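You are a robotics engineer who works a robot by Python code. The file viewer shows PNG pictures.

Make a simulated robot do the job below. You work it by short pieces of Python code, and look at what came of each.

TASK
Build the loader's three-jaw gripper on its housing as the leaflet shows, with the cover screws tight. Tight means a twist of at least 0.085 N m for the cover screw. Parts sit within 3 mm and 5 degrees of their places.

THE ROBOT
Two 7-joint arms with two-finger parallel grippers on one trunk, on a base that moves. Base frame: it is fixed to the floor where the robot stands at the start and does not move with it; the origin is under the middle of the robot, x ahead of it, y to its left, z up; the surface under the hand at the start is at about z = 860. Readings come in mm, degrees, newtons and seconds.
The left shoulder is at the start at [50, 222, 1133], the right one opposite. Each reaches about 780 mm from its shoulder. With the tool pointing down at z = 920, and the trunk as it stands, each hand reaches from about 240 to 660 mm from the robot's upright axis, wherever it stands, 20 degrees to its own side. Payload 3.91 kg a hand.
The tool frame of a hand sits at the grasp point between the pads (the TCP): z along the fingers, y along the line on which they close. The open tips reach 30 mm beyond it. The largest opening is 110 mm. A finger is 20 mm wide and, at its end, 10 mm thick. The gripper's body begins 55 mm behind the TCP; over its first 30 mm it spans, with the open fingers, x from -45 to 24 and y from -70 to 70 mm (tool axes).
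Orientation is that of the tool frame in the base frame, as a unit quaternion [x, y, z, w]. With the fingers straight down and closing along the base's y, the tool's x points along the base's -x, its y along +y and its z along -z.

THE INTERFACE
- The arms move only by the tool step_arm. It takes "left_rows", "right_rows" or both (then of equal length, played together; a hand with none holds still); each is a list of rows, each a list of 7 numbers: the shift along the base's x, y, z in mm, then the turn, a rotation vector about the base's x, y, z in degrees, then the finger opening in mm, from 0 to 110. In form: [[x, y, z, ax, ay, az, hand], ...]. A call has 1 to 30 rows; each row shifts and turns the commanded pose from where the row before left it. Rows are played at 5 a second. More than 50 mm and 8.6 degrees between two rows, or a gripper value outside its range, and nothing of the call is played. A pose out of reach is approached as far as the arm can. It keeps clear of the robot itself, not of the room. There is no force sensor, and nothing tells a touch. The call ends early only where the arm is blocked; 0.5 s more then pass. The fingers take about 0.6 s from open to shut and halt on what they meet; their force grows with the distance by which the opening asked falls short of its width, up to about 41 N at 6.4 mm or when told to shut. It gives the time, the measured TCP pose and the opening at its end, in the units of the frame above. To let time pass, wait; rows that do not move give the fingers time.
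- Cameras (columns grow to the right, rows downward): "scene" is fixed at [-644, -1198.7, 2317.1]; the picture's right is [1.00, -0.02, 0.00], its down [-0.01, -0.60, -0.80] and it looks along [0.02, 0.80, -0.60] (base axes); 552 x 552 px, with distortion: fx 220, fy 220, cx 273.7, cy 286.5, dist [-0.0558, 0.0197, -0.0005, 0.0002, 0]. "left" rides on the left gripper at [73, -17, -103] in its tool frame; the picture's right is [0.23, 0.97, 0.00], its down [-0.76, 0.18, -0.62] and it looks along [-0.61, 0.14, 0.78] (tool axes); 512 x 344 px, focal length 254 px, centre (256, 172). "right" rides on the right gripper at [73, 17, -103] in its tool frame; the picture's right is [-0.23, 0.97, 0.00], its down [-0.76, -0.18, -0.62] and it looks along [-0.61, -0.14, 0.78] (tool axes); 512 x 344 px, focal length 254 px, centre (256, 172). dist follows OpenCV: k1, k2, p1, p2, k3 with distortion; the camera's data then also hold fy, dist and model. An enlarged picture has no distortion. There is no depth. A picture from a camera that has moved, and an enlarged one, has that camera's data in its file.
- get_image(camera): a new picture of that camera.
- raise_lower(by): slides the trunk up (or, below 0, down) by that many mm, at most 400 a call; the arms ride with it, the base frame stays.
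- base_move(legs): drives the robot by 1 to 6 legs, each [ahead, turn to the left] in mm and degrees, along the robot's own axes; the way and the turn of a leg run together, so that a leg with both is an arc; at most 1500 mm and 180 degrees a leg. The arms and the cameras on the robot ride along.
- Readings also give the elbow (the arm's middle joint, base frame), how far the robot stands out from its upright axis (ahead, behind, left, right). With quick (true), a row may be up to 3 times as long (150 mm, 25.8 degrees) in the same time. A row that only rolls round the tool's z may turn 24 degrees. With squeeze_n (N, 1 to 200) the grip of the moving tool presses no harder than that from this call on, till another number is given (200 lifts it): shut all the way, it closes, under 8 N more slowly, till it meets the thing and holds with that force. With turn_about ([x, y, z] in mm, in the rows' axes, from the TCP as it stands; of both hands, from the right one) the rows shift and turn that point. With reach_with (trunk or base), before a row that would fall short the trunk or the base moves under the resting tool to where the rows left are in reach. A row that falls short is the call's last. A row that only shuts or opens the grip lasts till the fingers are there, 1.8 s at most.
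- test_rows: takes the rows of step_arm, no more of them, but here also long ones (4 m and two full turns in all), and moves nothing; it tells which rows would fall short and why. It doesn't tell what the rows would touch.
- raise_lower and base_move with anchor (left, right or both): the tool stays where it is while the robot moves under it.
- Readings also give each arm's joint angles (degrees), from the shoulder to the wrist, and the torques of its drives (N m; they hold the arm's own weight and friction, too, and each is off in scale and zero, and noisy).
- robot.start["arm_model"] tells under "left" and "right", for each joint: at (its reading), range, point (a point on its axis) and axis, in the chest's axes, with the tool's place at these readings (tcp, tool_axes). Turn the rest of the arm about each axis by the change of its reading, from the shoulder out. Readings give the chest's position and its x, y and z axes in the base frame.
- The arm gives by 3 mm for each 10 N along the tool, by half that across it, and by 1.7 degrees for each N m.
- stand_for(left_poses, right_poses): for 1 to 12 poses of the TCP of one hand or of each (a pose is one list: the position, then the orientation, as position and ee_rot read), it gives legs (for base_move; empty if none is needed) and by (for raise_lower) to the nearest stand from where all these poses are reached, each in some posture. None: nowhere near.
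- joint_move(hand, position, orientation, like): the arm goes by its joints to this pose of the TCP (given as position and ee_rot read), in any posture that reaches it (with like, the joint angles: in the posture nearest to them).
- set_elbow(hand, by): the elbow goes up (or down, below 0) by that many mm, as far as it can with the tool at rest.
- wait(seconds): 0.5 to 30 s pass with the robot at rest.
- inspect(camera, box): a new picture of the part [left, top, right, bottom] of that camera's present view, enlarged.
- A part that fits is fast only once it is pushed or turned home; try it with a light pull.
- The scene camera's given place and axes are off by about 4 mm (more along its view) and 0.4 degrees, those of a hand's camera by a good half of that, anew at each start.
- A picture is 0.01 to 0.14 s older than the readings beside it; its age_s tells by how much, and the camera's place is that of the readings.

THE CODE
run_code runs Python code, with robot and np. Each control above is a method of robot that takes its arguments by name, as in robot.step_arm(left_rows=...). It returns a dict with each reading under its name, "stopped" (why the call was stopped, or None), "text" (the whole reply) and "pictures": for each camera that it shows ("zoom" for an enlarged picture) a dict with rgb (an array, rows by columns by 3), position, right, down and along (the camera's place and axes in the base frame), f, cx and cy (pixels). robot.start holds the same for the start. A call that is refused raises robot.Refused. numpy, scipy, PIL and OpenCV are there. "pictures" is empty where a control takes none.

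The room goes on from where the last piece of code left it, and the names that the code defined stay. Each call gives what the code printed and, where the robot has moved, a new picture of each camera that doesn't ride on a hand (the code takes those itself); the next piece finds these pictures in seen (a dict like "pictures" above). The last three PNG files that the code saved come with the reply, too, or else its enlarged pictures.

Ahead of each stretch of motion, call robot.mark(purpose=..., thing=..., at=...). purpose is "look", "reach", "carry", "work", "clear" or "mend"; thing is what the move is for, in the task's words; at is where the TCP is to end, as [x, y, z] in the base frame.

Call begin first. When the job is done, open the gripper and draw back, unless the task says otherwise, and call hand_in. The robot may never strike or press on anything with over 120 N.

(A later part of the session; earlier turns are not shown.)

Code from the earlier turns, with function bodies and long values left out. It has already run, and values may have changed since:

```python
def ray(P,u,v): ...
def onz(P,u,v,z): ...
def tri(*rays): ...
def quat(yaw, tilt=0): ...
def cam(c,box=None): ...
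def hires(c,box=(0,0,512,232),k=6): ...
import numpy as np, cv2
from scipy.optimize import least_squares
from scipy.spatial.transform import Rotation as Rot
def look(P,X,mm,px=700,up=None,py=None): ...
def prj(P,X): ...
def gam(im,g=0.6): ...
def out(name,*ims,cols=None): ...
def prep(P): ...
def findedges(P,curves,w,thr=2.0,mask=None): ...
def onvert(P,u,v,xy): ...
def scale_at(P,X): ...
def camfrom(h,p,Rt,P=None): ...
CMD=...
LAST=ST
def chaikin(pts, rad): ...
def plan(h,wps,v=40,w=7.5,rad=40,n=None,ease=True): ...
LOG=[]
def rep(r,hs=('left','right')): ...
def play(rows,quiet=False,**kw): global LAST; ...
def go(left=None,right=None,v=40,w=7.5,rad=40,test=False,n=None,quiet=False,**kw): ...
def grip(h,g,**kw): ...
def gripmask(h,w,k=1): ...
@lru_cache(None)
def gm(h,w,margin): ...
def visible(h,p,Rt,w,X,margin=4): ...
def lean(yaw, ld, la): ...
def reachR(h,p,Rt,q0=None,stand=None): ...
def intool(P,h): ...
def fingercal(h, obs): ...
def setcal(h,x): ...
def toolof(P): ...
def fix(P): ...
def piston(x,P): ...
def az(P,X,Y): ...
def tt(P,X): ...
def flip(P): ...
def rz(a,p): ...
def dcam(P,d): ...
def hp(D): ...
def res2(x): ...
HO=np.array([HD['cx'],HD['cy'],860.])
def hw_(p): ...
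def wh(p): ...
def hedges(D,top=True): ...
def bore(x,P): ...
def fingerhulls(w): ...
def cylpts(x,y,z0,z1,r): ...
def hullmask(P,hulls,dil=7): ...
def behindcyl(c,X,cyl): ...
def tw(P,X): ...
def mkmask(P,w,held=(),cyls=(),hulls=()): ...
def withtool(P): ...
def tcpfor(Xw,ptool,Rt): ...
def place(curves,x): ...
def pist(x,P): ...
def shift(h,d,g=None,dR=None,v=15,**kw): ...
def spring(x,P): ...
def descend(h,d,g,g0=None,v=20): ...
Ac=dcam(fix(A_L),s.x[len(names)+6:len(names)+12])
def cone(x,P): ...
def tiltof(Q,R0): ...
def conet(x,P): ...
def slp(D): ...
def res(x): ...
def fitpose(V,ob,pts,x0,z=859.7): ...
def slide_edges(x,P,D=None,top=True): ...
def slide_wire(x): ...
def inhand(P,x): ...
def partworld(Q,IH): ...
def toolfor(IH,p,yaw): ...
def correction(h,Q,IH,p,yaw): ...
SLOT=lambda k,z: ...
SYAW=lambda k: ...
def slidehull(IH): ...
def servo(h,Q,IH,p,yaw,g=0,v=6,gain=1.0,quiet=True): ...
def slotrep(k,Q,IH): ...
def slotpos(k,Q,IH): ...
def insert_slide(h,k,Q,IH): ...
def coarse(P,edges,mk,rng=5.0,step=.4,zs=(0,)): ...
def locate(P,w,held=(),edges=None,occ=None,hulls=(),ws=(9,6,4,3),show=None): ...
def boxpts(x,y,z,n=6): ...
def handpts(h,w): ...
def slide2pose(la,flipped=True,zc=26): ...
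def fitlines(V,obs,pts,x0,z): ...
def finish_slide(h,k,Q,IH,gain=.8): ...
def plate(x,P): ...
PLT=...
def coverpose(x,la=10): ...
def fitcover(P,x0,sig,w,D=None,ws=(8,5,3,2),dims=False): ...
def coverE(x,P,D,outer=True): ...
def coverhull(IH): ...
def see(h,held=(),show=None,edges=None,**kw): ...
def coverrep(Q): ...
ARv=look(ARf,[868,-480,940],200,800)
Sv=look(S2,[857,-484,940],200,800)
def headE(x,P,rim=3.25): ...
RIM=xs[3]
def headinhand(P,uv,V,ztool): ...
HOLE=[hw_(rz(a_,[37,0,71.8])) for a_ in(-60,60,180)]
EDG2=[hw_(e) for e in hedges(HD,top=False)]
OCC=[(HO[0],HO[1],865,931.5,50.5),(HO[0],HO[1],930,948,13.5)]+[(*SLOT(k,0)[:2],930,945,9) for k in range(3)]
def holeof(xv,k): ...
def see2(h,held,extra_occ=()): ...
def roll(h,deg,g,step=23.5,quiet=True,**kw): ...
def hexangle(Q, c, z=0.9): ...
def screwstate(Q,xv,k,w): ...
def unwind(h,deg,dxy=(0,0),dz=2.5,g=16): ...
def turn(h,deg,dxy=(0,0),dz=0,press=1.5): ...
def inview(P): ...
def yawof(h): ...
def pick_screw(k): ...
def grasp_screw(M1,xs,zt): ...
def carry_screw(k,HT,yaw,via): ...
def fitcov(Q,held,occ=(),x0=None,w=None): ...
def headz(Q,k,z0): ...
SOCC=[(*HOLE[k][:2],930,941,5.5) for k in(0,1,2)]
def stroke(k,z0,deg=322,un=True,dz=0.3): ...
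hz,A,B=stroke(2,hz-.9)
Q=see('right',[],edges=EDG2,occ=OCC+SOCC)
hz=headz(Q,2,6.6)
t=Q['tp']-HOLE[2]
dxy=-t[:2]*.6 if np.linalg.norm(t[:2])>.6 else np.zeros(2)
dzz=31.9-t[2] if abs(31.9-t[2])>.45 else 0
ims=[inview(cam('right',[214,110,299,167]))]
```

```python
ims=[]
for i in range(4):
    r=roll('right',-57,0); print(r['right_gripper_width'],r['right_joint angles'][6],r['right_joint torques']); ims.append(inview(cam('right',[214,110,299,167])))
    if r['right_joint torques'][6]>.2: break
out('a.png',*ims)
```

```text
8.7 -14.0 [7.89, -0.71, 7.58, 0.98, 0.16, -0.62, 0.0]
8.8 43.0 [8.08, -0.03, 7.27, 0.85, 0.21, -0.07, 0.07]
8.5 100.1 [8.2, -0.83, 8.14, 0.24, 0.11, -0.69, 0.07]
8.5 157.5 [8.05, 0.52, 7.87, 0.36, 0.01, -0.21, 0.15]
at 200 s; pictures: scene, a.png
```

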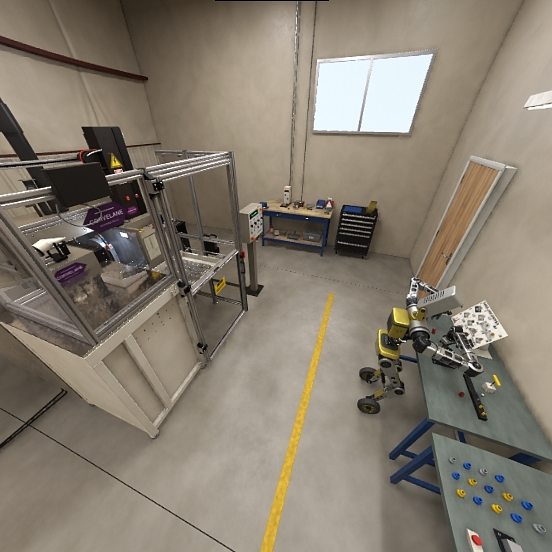

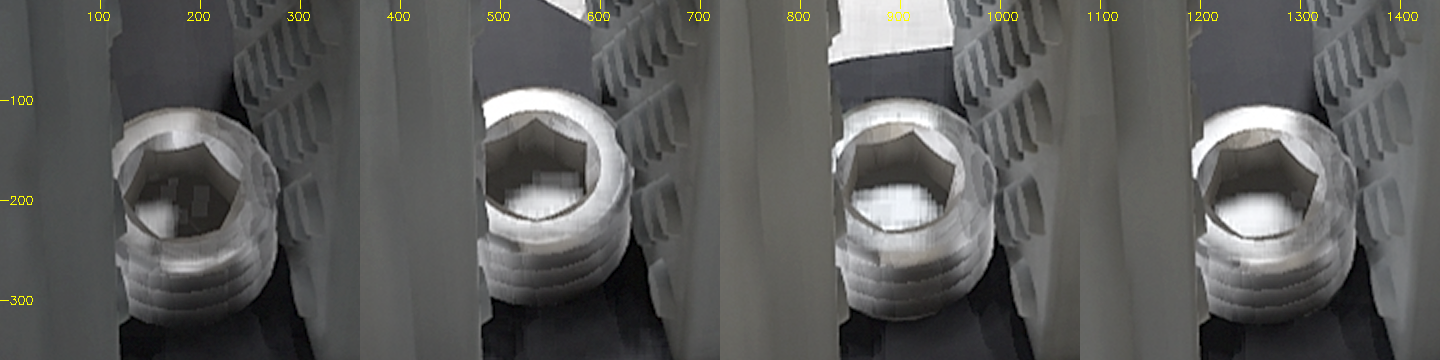

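```python
def swing(h,wps,deg,g,step=22,n=None,quiet=True):
    # translate along wps while rolling about the vertical by deg
    n=n or int(np.ceil(abs(deg)/step))+1
    rows=plan(h,[(p,None,g) for p in wps],v=1e3,rad=15,n=n); wt=np.ones(n); wt[0]=wt[-1]=.5
    for r_,w in zip(rows,wt): r_[3:6]=[0,0,float(deg*w/wt.sum())]; r_[6]=g
    t=robot.test_rows(**{h+'_rows':rows})['text']; assert 'every row is in reach' in t,t
    return play({h:rows},quiet=quiet,quick=True)
robot.mark(purpose='clear',thing='third cover screw',at=[float(a) for a in HOLE[2]+[0,0,58]])
play({'right':[[0,0,.5,0,0,0,16],[0,0,0,0,0,0,16],[0,0,10,0,0,0,16],[0,0,16,0,0,0,16]]},quiet=True)
print(yawof('right'),CMD['right'][0]-HOLE[2])
off=CMD['right'][0]-HOLE[2]; off[2]=0
robot.mark(purpose='reach',thing='second cover screw',at=[float(a) for a in HOLE[1]+[0,0,33]])
deg=(50-yawof('right'))%360
swing('right',[HOLE[1]+[0,0,57]+np.array([0,.3,0])],deg,16); print(deg)
shift('right',[0,0,-16],g=16,v=10,quiet=False)
Q=see('right',[],edges=EDG2,occ=OCC+SOCC); hz=headz(Q,1,8.8)
V=look(Q,HOLE[1]+[0,0,10],60,600); out('a.png',gam(V['rgb'],.7))
```

```text
102.00000000000003 [-1.38091834  1.68106261 57.84101589]
308.0
right pos [757.4, -190.6, 971.9] err [1.4, -1.9, -0.9] rot err [0.06, 0.15, -0.1] grip 15.7 
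   q [86.3, 12.4, -81.8, 102.5, -91.7, 98.0, -161.2] tau [9.7, -0.62, 7.98, 0.72, 0.11, 0.04, 0.0] elbow [634.8, -447.6, 1123.7]
t 205.8 chest [409.3, -76.7, 1139.9] stopped None
fit [0.64, -0.06, -0.83, -0.15, -0.07, -0.06] sd [0.29, 0.22, 0.15, 0.06, 0.07, 0.04] n 100 / 322 med px 0.23
head [-0.04  0.08  9.36] n 35 tcp [ 1.32 -0.92 41.41]
at 206 s; pictures: scene, a.png
```

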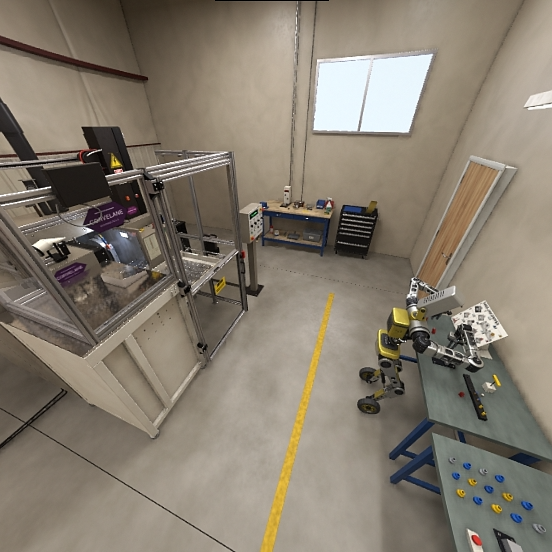

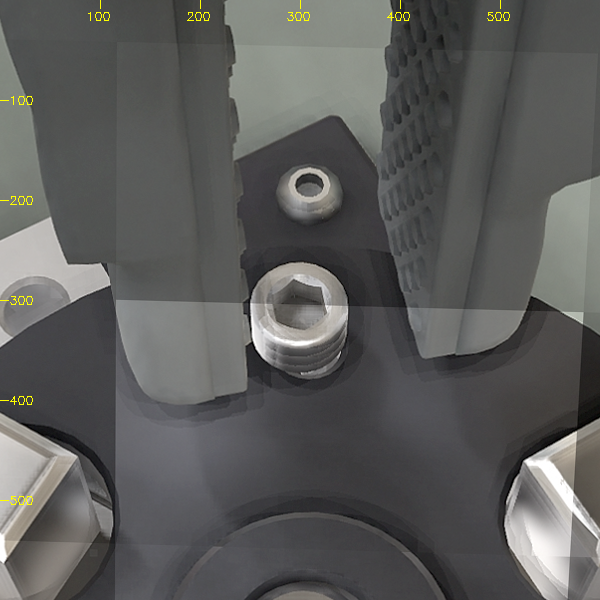

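```python
robot.mark(purpose='work',thing='second cover screw',at=[float(a) for a in HOLE[1]+[0,0,31.5]])
t=Q['tp']-HOLE[1]; shift('right',[-t[0]*.8,-t[1]*.8,33.8-t[2]],g=16,v=5,quiet=True)
ims=[]
hz,A,B=stroke(1,9.3,un=False); ims+=[inview(A),inview(B)]
hz,A,B=stroke(1,hz-.9); ims+=[inview(A),inview(B)]
hz,A,B=stroke(1,hz-.9,dz=.5); ims+=[inview(A),inview(B)]
out('a.png',*ims,cols=4)
```

```text
fit [-0.28, -0.06, 0.89, -0.12, -0.05, -0.09] sd [0.27, 0.2, 0.14, 0.05, 0.07, 0.03] n 99 / 322 med px 0.25
head [-0.05  0.09  9.39] n 39 tcp [ 0.26  0.32 33.83]
grip 8.1 q7 161.0 tau [9.71, 0.18, 7.17, 0.14, -0.25, 0.68, 0.02]
fit [0.56, 0.9, -0.74, -0.15, -0.07, -0.05] sd [0.27, 0.2, 0.14, 0.05, 0.07, 0.04] n 101 / 322 med px 0.22
head [-0.02  0.07  8.55] n 39 tcp [-0.72 -0.91 32.59]
grip 8.5 q7 161.4 tau [8.76, -0.96, 6.54, 0.7, -0.03, 0.18, 0.06]
fit [0.1, 0.15, 1.87, -0.09, -0.08, -0.17] sd [0.27, 0.2, 0.14, 0.05, 0.07, 0.03] n 101 / 322 med px 0.23
head [-0.01  0.07  7.74] n 42 tcp [-0.13  0.09 32.73]
grip 8.7 q7 161.2 tau [9.23, -0.18, 8.44, 0.05, -0.49, -0.39, 0.05]
at 229 s; pictures: scene, a.png
```

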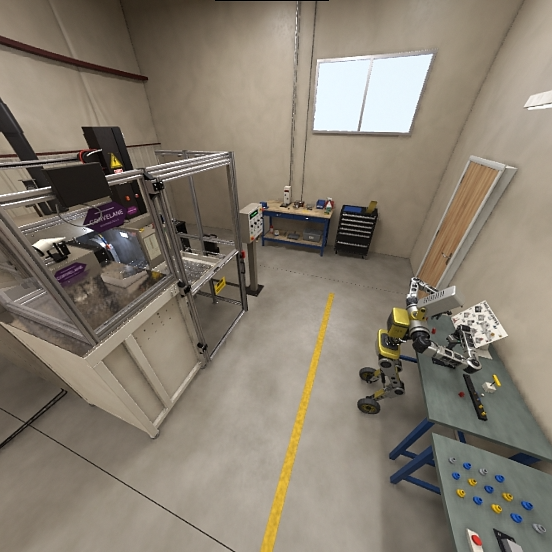

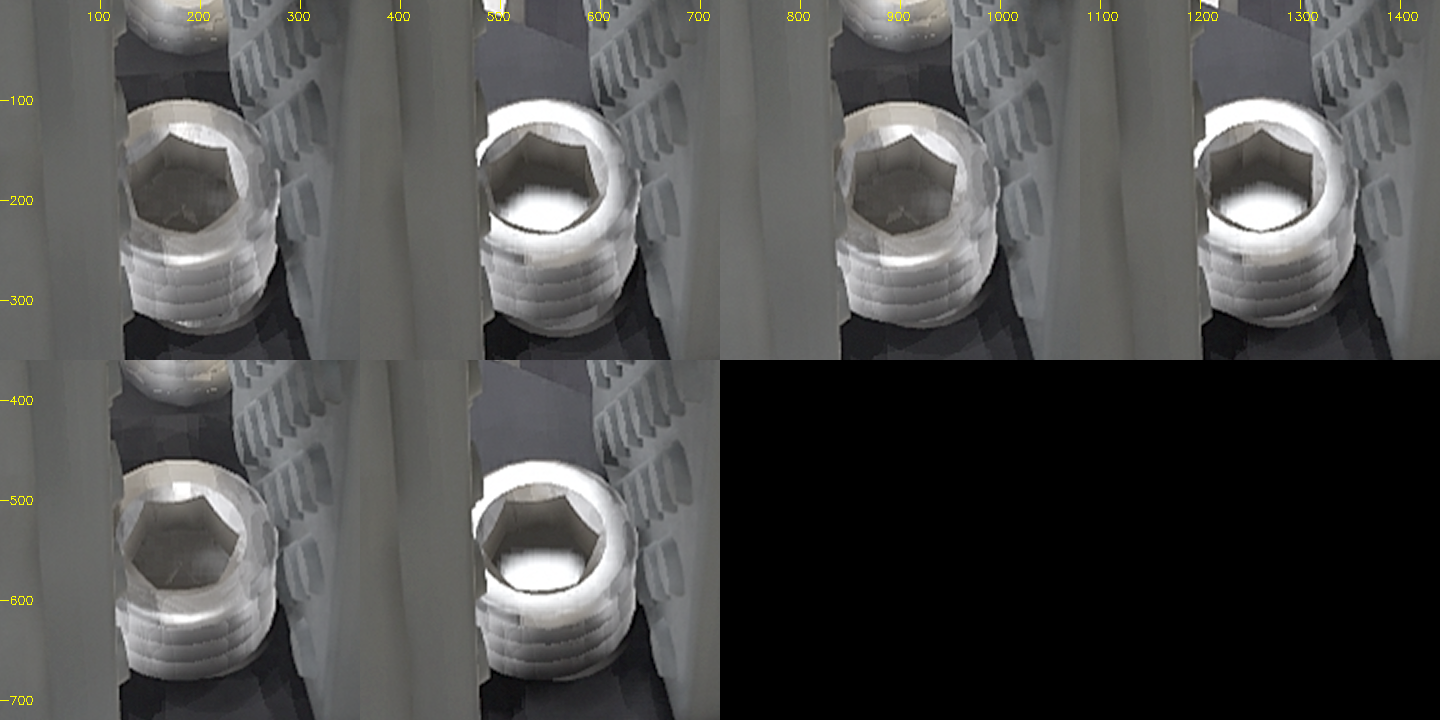

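```python
V4=look(Ac,[868,-480,920],200,800); 
out('a.png',V4,ARv)
for z in(892,897,902): print(z,onz(V4,*prj(look(Ac,[868,-480,940],170,800,py=600),[0,0,0])*0+prj(V4,onz(look(Ac,[868,-480,940],170,800,py=600),408,406,900)),z).round(1))
kb=onz(Sv,409,725,860); print('scene: holder height',onvert(Sv,409,603,kb)); h_=onvert(Sv,409,603,kb)[2]
kh=onz(Sv,409,524,h_); print(kh,'handle top',onvert(Sv,402,305,kh)); zt=onvert(Sv,402,305,kh)[2]
print(onz(Sv,300,235,zt),onz(Sv,510,368,zt))
```

```text
892 [ 871.5 -490.4  892. ]
897 [ 869.5 -486.7  897. ]
902 [ 867.6 -483.   902. ]
scene: holder height [ 828.77554628 -499.93115593  900.88043676]
[ 856.2636257  -486.86978338  900.88043676] handle top [ 855.49906294 -485.26282879  972.09873518]
[ 869.63722982 -450.30029608  972.09873518] [ 844.72054145 -519.72885011  972.09873518]
at 229 s; pictures: a.png
```

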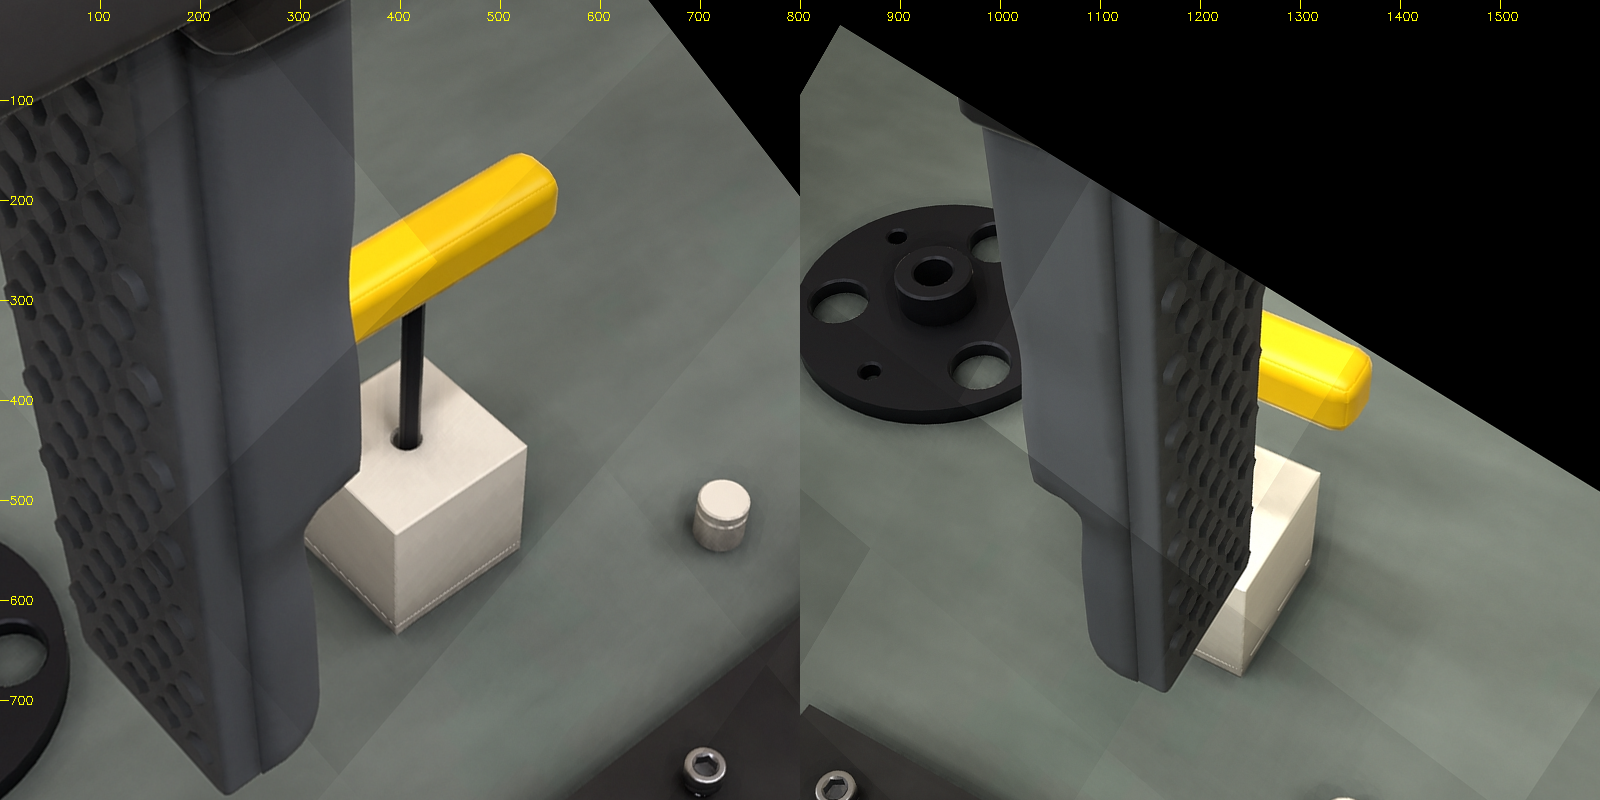

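```python
def swing(h,wps,deg,g,step=20,n=None,quiet=True,v=40):
    g0=CMD[h][2]; pts=[(p,None,g) for p in wps]
    n=max(n or 0,int(np.ceil(abs(deg)/step))+1,plan(h,pts,v=v,rad=25))
    rows=plan(h,pts,v=v,rad=25,n=n); wt=np.ones(n); wt[0]=wt[-1]=.5
    for i,(r_,w) in enumerate(zip(rows,wt)): r_[3:6]=[0,0,float(deg*w/wt.sum())]; r_[6]=float(g0+(g-g0)*min(1,(i+1)/(n*.8)))
    t=robot.test_rows(**{h+'_rows':rows})['text']; assert 'every row is in reach' in t,t
    return play({h:rows},quiet=quiet,quick=True)
robot.mark(purpose='clear',thing='second cover screw',at=[float(a) for a in HOLE[1]+[0,0,60]])
play({'right':[[0,0,.5,0,0,0,16],[0,0,0,0,0,0,16],[0,0,10,0,0,0,16],[0,0,20,0,0,0,16]]},quiet=True)
robot.mark(purpose='reach',thing='hex key',at=[867.5,-484,985])
deg=(-21-yawof('right'))%360; print(deg)
swing('right',[CMD['right'][0]+[25,-65,35],np.array([866.5,-484.5,1020])],deg,104,quiet=False)
N1=fix(hires('right',(120,0,400,200))); print(N1['tp'])
V=look(N1,[867,-484,945],130,900); out('a.png',gam(V['rgb'],.8))
```

```text
251.0
right pos [867.2, -483.7, 1019.7] err [0.7, 0.8, -0.3] rot err [-0.13, -0.09, 0.13] grip 103.8 
   q [93.5, 28.2, -81.7, 59.4, -92.6, 100.1, -148.9] tau [12.11, 0.04, 6.4, 0.34, -0.11, -0.03, 0.09] elbow [584.0, -510.8, 1159.1]
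t 233.7 chest [409.7, -77.2, 1140.3] stopped None
[ 867.13607379 -485.15587885 1019.05085511]
at 234 s; pictures: scene, a.png
```

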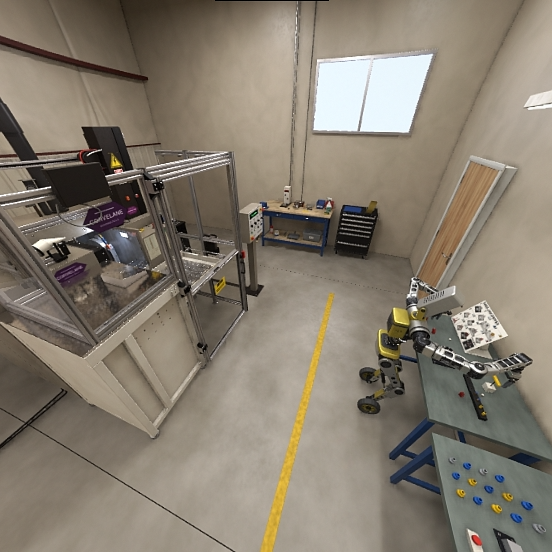

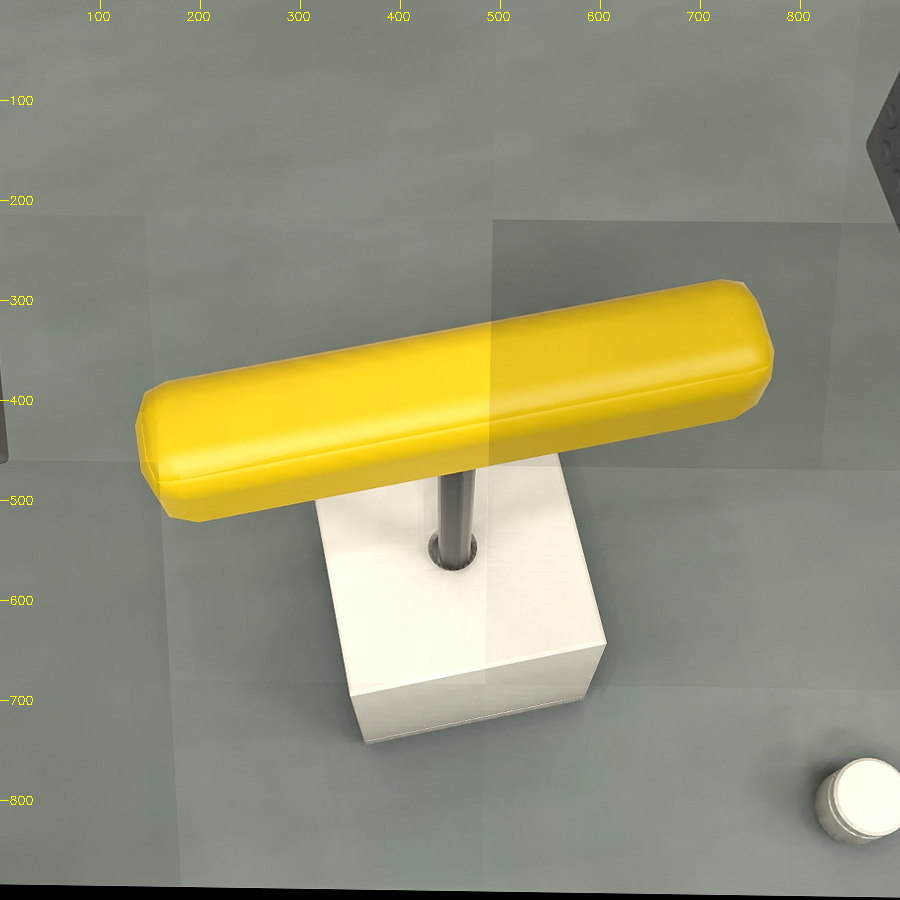

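```python
def ycontour(V,occl=None,step=6):
    im=V['rgb'].astype(int); m=((im[...,0]-im[...,2])>70)&(im[...,1]-im[...,2]>45)
    m=cv2.morphologyEx(m.astype(np.uint8),cv2.MORPH_OPEN,np.ones((3,3)))
    c=max(cv2.findContours(m,cv2.RETR_EXTERNAL,cv2.CHAIN_APPROX_NONE)[0],key=len)[::step,0].astype(float)+.5
    if occl is not None: c=c[occl(c)]
    return c
def boxres(V,c,ctr,Rb,half,r):
    d=V['along']+np.outer((c[:,0]-V['cx'])/V['f'],V['right'])+np.outer((c[:,1]-V['cy'])/V['f'],V['down']); d/=np.linalg.norm(d,axis=1)[:,None]
    o=(V['position']-ctr)@Rb; d=d@Rb; t0=-(d@o); lo=t0-60;hi=t0+60
    sdf=lambda t:np.linalg.norm(np.maximum(abs(o+d*t[:,None])-(np.array(half)-r),0),axis=1)+np.minimum((abs(o+d*t[:,None])-(np.array(half)-r)).max(1),0)
    for i in range(40):
        a=lo+(hi-lo)/3;b=hi-(hi-lo)/3; k=sdf(a)<sdf(b); hi=np.where(k,b,hi); lo=np.where(k,lo,a)
    return sdf((lo+hi)/2)-r
VN=V; views=[(VN,ycontour(VN)),(V4,ycontour(V4,lambda c:c[:,0]>365)),(ARv,ycontour(ARv,lambda c:c[:,0]>470))]
def kR(x): return (Rot.from_rotvec(np.radians([x[3],x[4],0]))*Rot.from_euler('z',x[5],degrees=True)).as_matrix()
def res(x):
    o=[boxres(V_,c,x[:3]+(x[10+2*(j-1):12+2*(j-1)].tolist()+[0] if j else [0,0,0]),kR(x),x[6:9],x[9])/.2 for j,(V_,c) in enumerate(views)]
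    return np.r_[np.concatenate(o),x[10:]/.15,x[3:5]/2]
ss=least_squares(res,[867,-484,964,0,0,-21,8,40,8,4,0,0,0,0],loss='soft_l1',diff_step=1e-5); print(ss.x.round(2),np.abs(ss.fun).mean()*.2)
KH=ss.x[:10].copy()
c1,c2=onz(VN,366,744,859.7),onz(VN,585,698,859.7); print(c1,c2,onvert(VN,350,697,c1),onvert(VN,606,643,c2))
hz_=(onvert(VN,350,697,c1)[2]+onvert(VN,606,643,c2)[2])/2
print('hole',onz(VN,453,548,hz_),49*scale_at(VN,[867,-483,hz_]),'shaft',onz(VN,455,553,hz_),33*scale_at(VN,[867,-483,hz_]))
```

```text
[ 8.6364e+02 -4.8298e+02  9.6908e+02 -1.7800e+00 -4.2200e+00 -2.1620e+01
  7.8100e+00  3.9670e+01  9.1000e+00  5.1900e+00  1.3800e+00  5.5000e-01
  3.0000e-02  4.7000e-01] 0.07148500212661373
[ 853.74642494 -455.67437271  859.7       ] [ 837.63637919 -496.66279624  859.7       ] [ 853.79602848 -455.48012826  902.54097069] [ 837.978171   -496.44837726  902.11034706]
hole [ 866.18795754 -484.08927453  902.32565888] 8.501314219772892 shaft [ 865.23700196 -483.8782084   902.32565888] 5.725374882704193
at 234 s; pictures: none, as the robot has not moved
```

```python
KHOLE=np.array([866.2,-484.1,902.3]); ax=KH[:3]-[865.2,-483.9,902.3]; ax/=np.linalg.norm(ax)
Rl=Rot.from_rotvec(np.cross([0,0,1],ax)); Rg=Rl*quat(-21.6); pg=KH[:3]+ax*17
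Rc=Rg*Rot.from_matrix(N1['tR']).inv()*CMD['right'][1]
d=pg-N1['tp']; p0=CMD['right'][0].copy(); print(d)
go(right=[(p0+d+ax*18,Rc,100),(p0+d,Rc,96)],v=15,rad=8)
grip('right',0)
N2=fix(hires('right',(120,0,400,200))); print(N2['tp'])
V=look(N2,[865,-484,935],130,800); out('a.png',gam(V['rgb'],.8))
```

```text
[ -3.88730561   2.40783771 -32.97404262]
right pos [863.8, -482.3, 986.2] err [1.2, -0.2, -0.8] rot err [0.18, 0.29, 0.13] grip 95.8 
   q [90.2, 30.8, -81.6, 64.6, -94.1, 96.7, -146.1] tau [11.68, 0.01, 7.28, 0.64, -0.03, -0.02, 0.03] elbow [578.3, -522.8, 1140.4]
t 234.8 chest [409.3, -77.0, 1135.5] stopped None
right pos [863.8, -482.6, 986.4] err [1.2, -0.5, -0.6] rot err [0.14, 0.06, 0.14] grip 78.8 
   q [90.2, 30.9, -81.6, 64.6, -94.2, 96.7, -146.2] tau [11.82, 0.06, 6.49, 0.46, 0.0, 0.01, 0.02] elbow [576.9, -522.0, 1139.4]
t 235.8 chest [409.2, -77.0, 1135.5] stopped None
[ 863.31218664 -482.59205341  987.21029379]
at 236 s; pictures: scene, a.png
```

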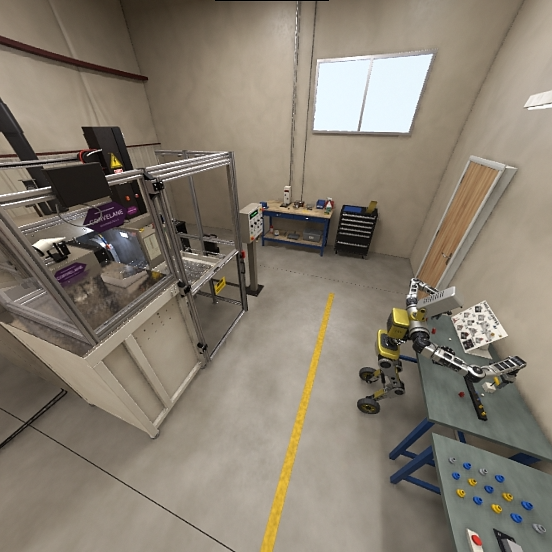

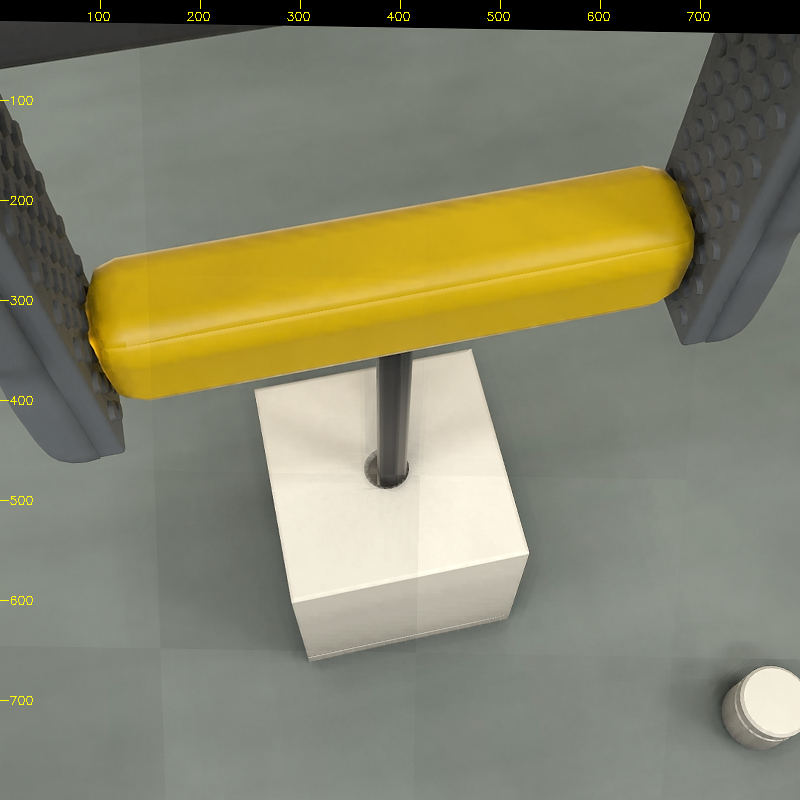

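```python
robot.mark(purpose='carry',thing='hex key',at=[float(a) for a in HOLE[0]+[0,0,120]])
KEYPOSE=(CMD['right'][0].copy(),CMD['right'][1],N2['tp'].copy(),N2['tR'].copy())
shift('right',ax*60,g=0,v=16,quiet=False)
N3=fix(hires('right',(150,20,360,200))); print(N3['tp'])
uv=prj(robot.start['pictures']['scene'],[857,-486,970]); r2=((uv-[273.7,286.5])/220); k=1-0.0558*(r2@r2)+0.0197*(r2@r2)**2; uv=np.array([273.7,286.5])+r2*k*220
Sk=cam('scene',[uv[0]-25,uv[1]-25,uv[0]+25,uv[1]+25])
Vs=look(Sk,[856,-486,970],180,800); V=look(N3,tw(N3,[0,0,100]),40,800)
out('a.png',Vs,gam(V['rgb'],.7))
```

```text
right pos [861.7, -483.6, 1047.9] err [0.5, -2.3, 0.9] rot err [-0.07, 0.22, 0.15] grip 78.8 
   q [96.2, 29.3, -80.0, 61.5, -92.3, 103.0, -147.2] tau [12.2, -0.85, 6.77, 0.25, 0.04, 0.02, -0.04] elbow [578.9, -514.9, 1169.1]
t 237.3 chest [409.3, -77.0, 1135.5] stopped None
[ 862.56024654 -483.79036357 1047.12856291]
at 237 s; pictures: scene, a.png
```

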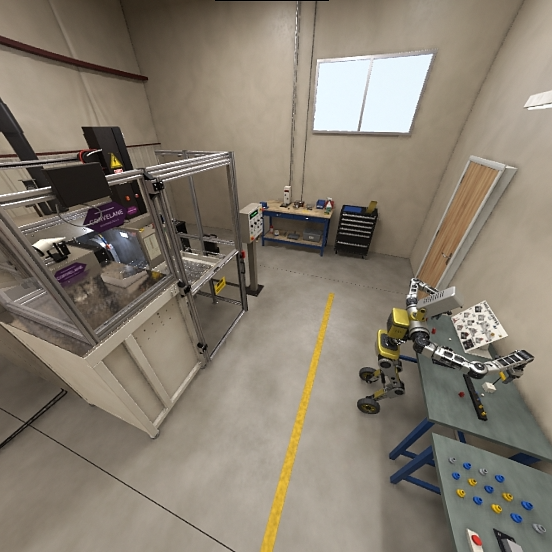

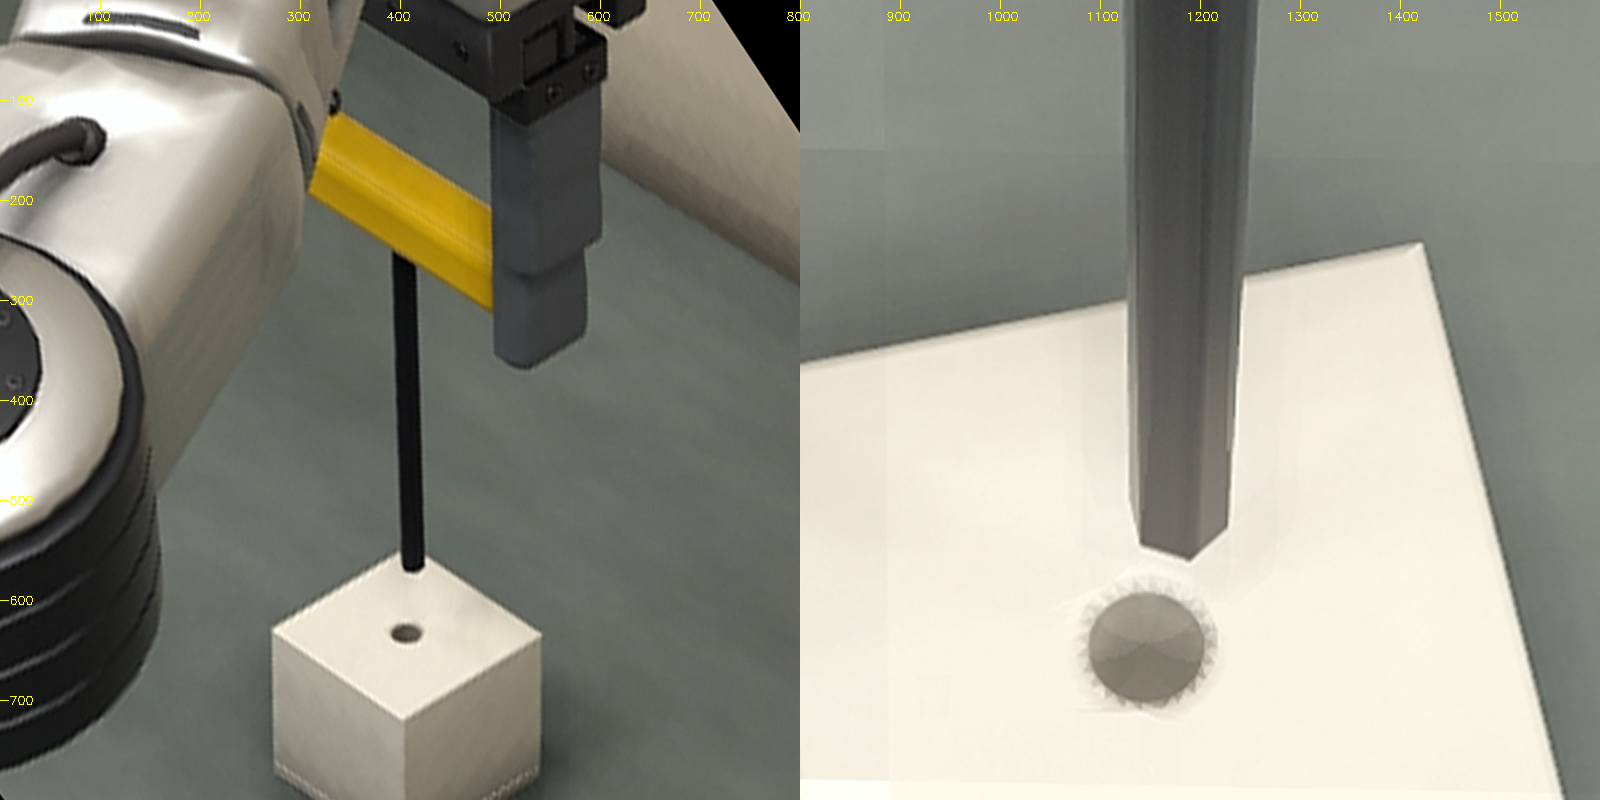

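```python
Hh=onz(V,347,646,902.3); Hs=onz(Vs,406,633,902.3); Vs2=dict(Vs); Vs2['position']=Vs['position']+Hh-Hs; print(Hh,Hs)
T,r_=tri(ray(V,378.5,512),ray(Vs2,414,566)); KT=tt(N3,T); print(T,r_,KT)
cs=[tt(N3,onz(V,*uv,T[2]))-KT for uv in[(329,498),(340,545),(390,561),(428,526)]]
print([(round(np.linalg.norm(c[:2]),2),round(np.degrees(np.arctan2(c[1],c[0])),1)) for c in cs])
VN=look(N3,tw(N3,[0,0,17]),130,800); c=ycontour(VN); 
def res(x): return np.r_[boxres(VN,c,tw(N3,x[:3]),N3['tR']@Rot.from_rotvec(np.radians([x[3],0,x[4]])).as_matrix(),[7.9,39.8,9],5.2)/.2]
ss=least_squares(res,[0,0,17,0,0],loss='soft_l1',diff_step=1e-4); print('handle',ss.x.round(2)); KC=ss.x[:3]
print('axis',(KT-KC),np.degrees((KT-KC)[:2]/(KT-KC)[2]))
```

```text
[ 868.06754572 -483.26383642  902.3       ] [ 855.34747932 -487.83373153  902.3       ]
[ 867.68950528 -485.39802468  923.39912634] [0.05389036393705316, 0.053890363937431705] [ -2.37671553   0.6148497  123.82180957]
[(np.float64(2.86), np.float64(117.7)), (np.float64(2.92), np.float64(59.0)), (np.float64(2.99), np.float64(0.0)), (np.float64(2.86), np.float64(-60.0))]
handle [-2.41 -0.46 18.74 -0.29 -0.25]
axis [3.23538462e-02 1.07803806e+00 1.05080894e+02] [0.01764106 0.58780458]
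at 237 s; pictures: none, as the robot has not moved
```

```python
def keyIH(KT,KC):
    z=(KC-KT)/np.linalg.norm(KC-KT); x=np.array([-1.,0,0]); x-=z*(x@z); x/=np.linalg.norm(x); return KT.copy(),np.c_[x,np.cross(z,x),z]
IH=keyIH(KT,KC)
tp,Rt=toolfor(IH,HOLE[0]+[0,0,6.6+20],14.4); tp=tp-[.5,0,.5]; print(tp,reachR('right',tp,Rt,[100,25,-85,110,-80,100,-130]))
p0=CMD['right'][0].copy()
go(right=[(p0+[-15,25,45],None,0),(tp+[8,-14,6],Rt,0),(tp,Rt,0)],rad=30,v=32)
def keyhull(): return [cylpts(KT[0],KT[1],25,125,4.5),boxpts((KC[0]-9,KC[0]+9),(-42,42),(8,29),2)]
def seek(): 
    return see('right',keyhull(),edges=EDG2,occ=OCC+SOCC)
Q=seek(); print(partworld(Q,IH)-np.r_[HOLE[0],0,0,0])
VH=[look(Q,HOLE[k]+[0,0,6.4],20,500) for k in range(3)]
out('a.png',*[gam(v['rgb'],.7) for v in VH]); out('b.png',gam(look(Q,[HO[0],HO[1],935],200,700)['rgb'],.7))
```

```text
[ 729.44229396 -248.53738888 1081.72086387] (array([ 104.48406066,   23.57707813,  -79.08852672,  106.59590291,
        -72.53491203,  102.23450801, -129.34946558]), np.float64(0.001104875292247795))
right pos [730.3, -250.0, 1082.4] err [0.9, -1.5, 0.7] rot err [-0.2, -0.17, -0.15] grip 78.8 
   q [108.0, 24.1, -83.0, 106.3, -70.5, 99.2, -130.6] tau [8.16, 0.16, 7.56, -1.49, 0.12, 0.01, 0.0] elbow [587.7, -494.0, 1224.5]
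t 239.8 chest [409.4, -76.8, 1133.4] stopped None
fit [0.43, -0.13, -0.8, -0.12, -0.07, 0.02] sd [0.47, 0.42, 0.2, 0.07, 0.09, 0.03] n 152 / 322 med px 0.29
[ 1.4182688  -0.90299086 27.46620677 -0.17561319 -0.28105856 14.20742306]
at 240 s; pictures: scene, a.png, b.png
```

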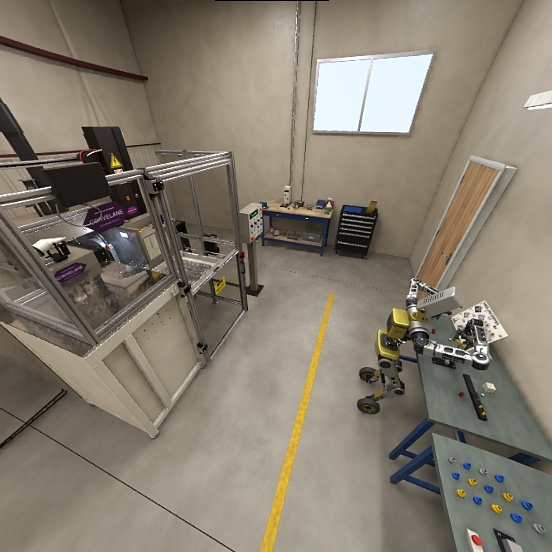

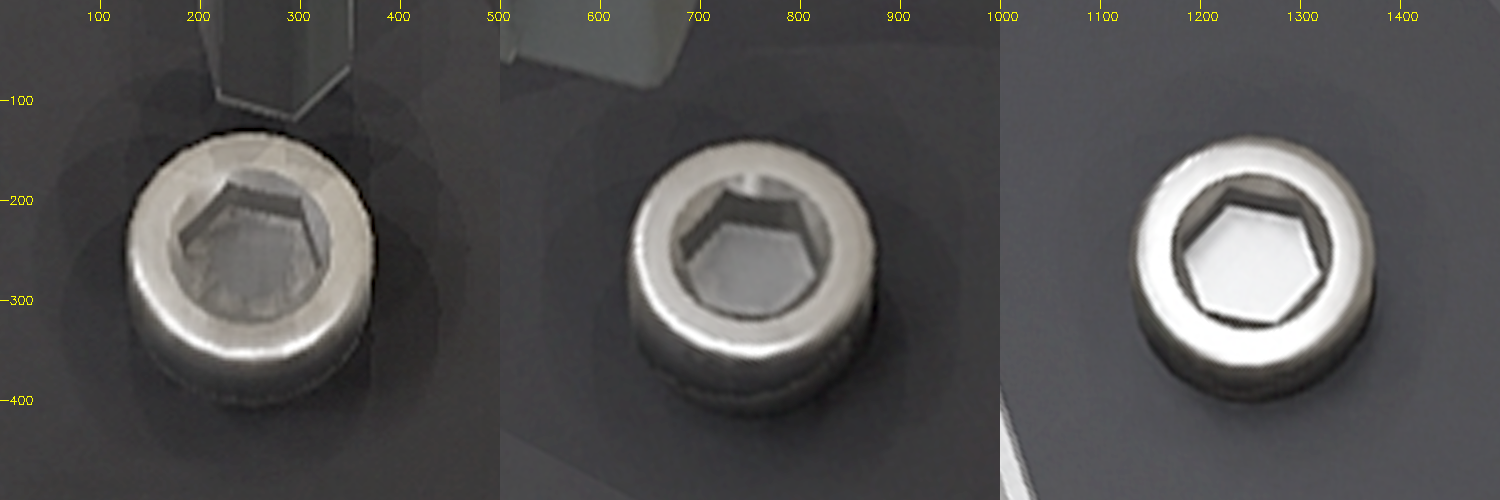

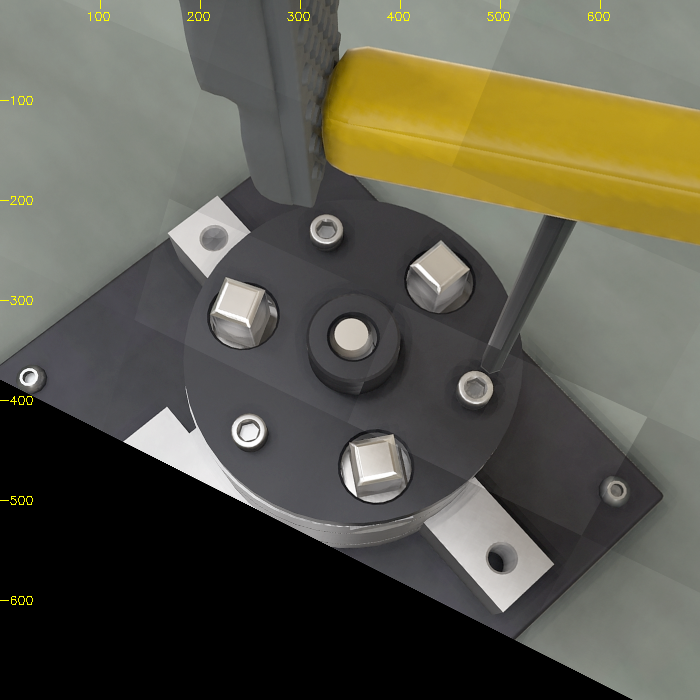

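```python
def hexang(V,uvs,z):
    P_=np.array([onz(V,*uv,z) for uv in uvs]); d=np.diff(P_,axis=0); a=np.degrees(np.arctan2(d[:,1],d[:,0]))
    m=np.degrees(np.angle(np.exp(1j*np.radians(a*6)).mean()))/6; return m%60
HEX=[hexang(VH[0],[(179,238),(227,182),(301,196)],937.6),hexang(VH[1],[(178,246),(226,189),(302,197)],937.8),hexang(VH[2],[(182,240),(226,186),(302,198),(326,270),(277,323),(201,310),(182,240)],937.3)]
zt=tw(Q,KT)[2]; kc=np.array([onz(VH[0],*uv,zt) for uv in[(218,99),(295,119),(349,68)]]); ctr=kc[0]+kc[2]-kc[1]
print(HEX,'key hex',hexang(VH[0],[(218,99),(295,119),(349,68)],zt),'tip',tt(Q,ctr),KT)
HEAD=[]
for k,uv in enumerate([(250,247),(252,247),(253,251)]):
    p=onz(VH[k],*uv,[938.3,938.5,937.9][k]); HEAD.append(p); print(p-HOLE[k])
```

```text
[np.float64(20.707309902809772), np.float64(54.05157934551346), np.float64(12.334750252801529)] key hex 15.658126030871228 tip [ -2.25798131   0.75251394 123.81931047] [ -2.37671553   0.6148497  123.82180957]
[9.44821900e-02 1.50388377e-03 6.50000000e+00]
[ 0.03312599 -0.07332258  6.7       ]
[ 0.11760887 -0.04308099  6.1       ]
at 240 s; pictures: none, as the robot has not moved
```

```python
KT=(KT+tt(Q,ctr))/2; IH=keyIH(KT,KC)
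HZ=[938.3,938.5,937.9]
def seek(show=None):
    P=fix(hires('right',(90,0,420,172)))
    E=EDG2+plate(PLT,P)+[c for k in range(3) for c in headE(np.r_[HOLE[k][:2]+[.05,-.03],HZ[k]],P,RIM)]
    return locate(P,LAST['right_gripper_width'],keyhull(),edges=E,occ=OCC,show=show)
def keyrep(Q,k):
    x=partworld(Q,IH); e=x[:3]-np.r_[HOLE[k][:2],HZ[k]]; print('tip - head',e.round(2),'tilt',x[3:5].round(2),'yaw',round(x[5],1),'tau',LAST['right_joint torques']); return e,x
def key_in(k,Q,yaw):
    tp,Rt=correction('right',Q,IH,np.r_[HOLE[k][:2],HZ[k]+1.6],yaw); p0=CMD['right'][0].copy()
    go(right=[(np.r_[tp[:2],p0[2]*.4+tp[2]*.6],Rt,0),(tp,Rt,0)],v=9,rad=3,quiet=True)
    Q=seek(); e,x=keyrep(Q,k)
    if np.linalg.norm(e[:2])>.45:
        shift('right',np.r_[-e[:2]*.7,.8-e[2]],g=0,v=3,quiet=True); Q=seek(); e,x=keyrep(Q,k)
    if np.linalg.norm(e[:2])>.8: return Q
    p0=CMD['right'][0].copy(); go(right=[(p0+np.r_[-e[:2]*.6,-.4],None,0),(p0+np.r_[-e[:2]*.6,-e[2]-4.5],None,0)],v=2.5,rad=.2,quiet=True)
    Q=seek(); keyrep(Q,k); return Q
Q=key_in(0,Q,20)
V=look(Q,HOLE[0]+[0,0,8],24,600); out('a.png',gam(V['rgb'],.6))
```

```text
fit [-0.96, 0.39, 0.64, -0.17, -0.07, -0.01] sd [0.23, 0.21, 0.13, 0.04, 0.05, 0.02] n 210 / 466 med px 0.32
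tip - head [-0.7  -0.28  1.29] tilt [-0.1   0.27] yaw 19.9 tau [8.22, -0.28, 7.7, -1.88, -0.11, 0.01, -0.06]
fit [0.44, 0.63, -0.97, -0.07, -0.07, -0.07] sd [0.23, 0.2, 0.13, 0.04, 0.05, 0.02] n 210 / 466 med px 0.34
tip - head [0.62 0.72 1.23] tilt [-0.11  0.24] yaw 19.9 tau [8.68, -0.65, 7.11, -1.61, -0.05, 0.09, -0.04]
at 241 s; pictures: scene, a.png
```

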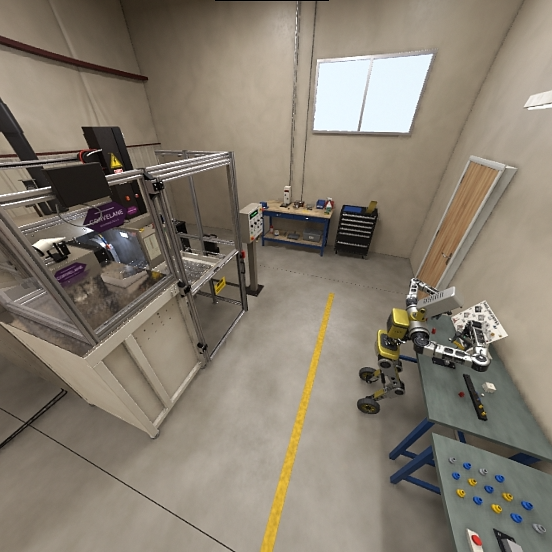

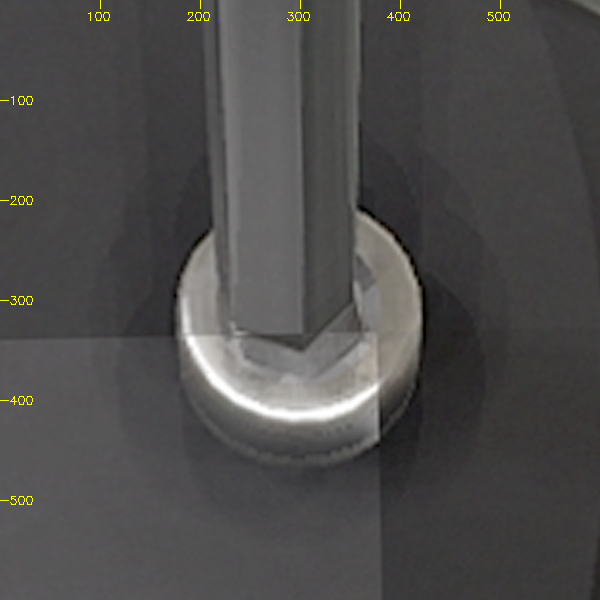

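```python
def key_down(k,e,gain=.35):
    p0=CMD['right'][0].copy(); go(right=[(p0+np.r_[-e[:2]*gain,-.4],None,0),(p0+np.r_[-e[:2]*gain,-e[2]-4.3],None,0)],v=2.5,rad=.2,quiet=True)
    Q=seek(); return Q,keyrep(Q,k)
e,x=keyrep(Q,0); Q,(e,x)=key_down(0,e)
V=look(Q,HOLE[0]+[0,0,8],24,600); out('a.png',gam(V['rgb'],.6))
```

```text
tip - head [0.62 0.72 1.23] tilt [-0.11  0.24] yaw 19.9 tau [8.68, -0.65, 7.11, -1.61, -0.05, 0.09, -0.04]
fit [-0.01, 1.96, 0.28, -0.08, -0.02, -0.12] sd [0.22, 0.19, 0.12, 0.04, 0.05, 0.02] n 210 / 466 med px 0.29
tip - head [ 0.17  0.12 -3.09] tilt [-0.07  0.07] yaw 19.9 tau [7.46, -0.75, 5.51, -0.73, 0.06, 0.1, -0.06]
at 242 s; pictures: scene, a.png
```

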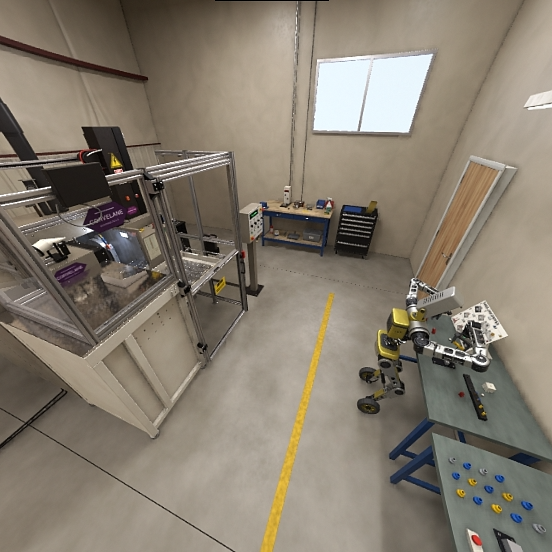

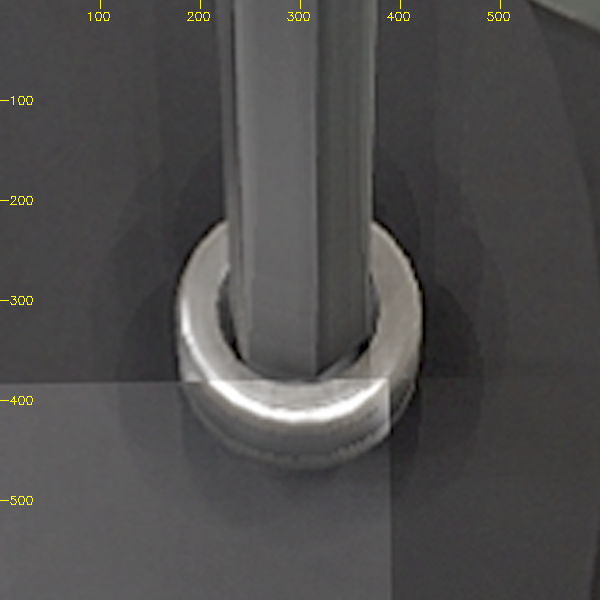

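```python
def keyturn(deg,dz=0,step=8.0):
    p,Rr,g=CMD['right']; piv=p+Rr.apply(KT); n=int(np.ceil(abs(deg)/step-1e-9)); wt=np.ones(n)
    if n>3: wt=np.r_[.5,np.ones(n-1),.5]
    rows=[];pp=p;a=0
    for w in wt/wt.sum():
        a+=w; q=piv+rz(deg*a,p-piv)+[0,0,dz*a]; rows.append([*map(float,q-pp),0,0,float(deg*w),0]); pp=q
    return play({'right':rows},quiet=True)
robot.mark(purpose='work',thing='first cover screw (tighten with the hex key)',at=[float(a) for a in CMD['right'][0]])
T7=np.array([l[1]['right_joint torques'][6] for l in LOG[:45]]); print('zero',T7.mean().round(3),T7.std().round(3))
r=keyturn(-110,dz=-.6); print(r['right_joint angles'][6],r['right_joint torques'])
tot=110; TR=[]
while r['right_joint torques'][6]<.2 and r['right_joint angles'][6]<158:
    r=keyturn(-6,dz=-.017); tot+=6; TR.append((tot,r['right_joint torques'][6]))
print(TR); Q=seek(); e,x=keyrep(Q,0); rep(LAST,('right',))
V=look(Q,HOLE[0]+[0,0,8],24,500); out('a.png',gam(V['rgb'],.6),gam(look(Q,tw(Q,[0,0,60]),130,500)['rgb'],.7))
```

```text
zero -0.008 0.04
-29.6 [7.32, -0.61, 5.13, -1.45, -0.05, -0.24, 0.02]
[(116, 0.07), (122, 0.07), (128, 0.03), (134, 0.01), (140, 0.02), (146, 0.05), (152, -0.01), (158, 0.02), (164, -0.01), (170, 0.05), (176, 0.05), (182, 0.01), (188, 0.08), (194, 0.1), (200, 0.08), (206, 0.21)]
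fit [2.76, 1.3, 0.3, -0.0, -0.01, -0.03] sd [0.26, 0.23, 0.13, 0.04, 0.05, 0.03] n 205 / 434 med px 0.21
tip - head [-0.08  0.08 -3.59] tilt [-0.32  0.09] yaw 174.5 tau [7.95, 0.06, 5.13, -1.89, -0.15, -0.28, 0.21]
right pos [734.0, -250.0, 1057.6] err [1.3, -1.9, 2.1] rot err [-0.15, -0.02, 0.3] grip 78.8 
   q [126.0, 22.6, -107.9, 107.6, -58.7, 78.5, 61.0] tau [7.95, 0.06, 5.13, -1.89, -0.15, -0.28, 0.21] elbow [556.6, -475.8, 1293.7]
t 254.4 chest [409.1, -76.7, 1133.5] stopped None
at 254 s; pictures: scene, a.png
```

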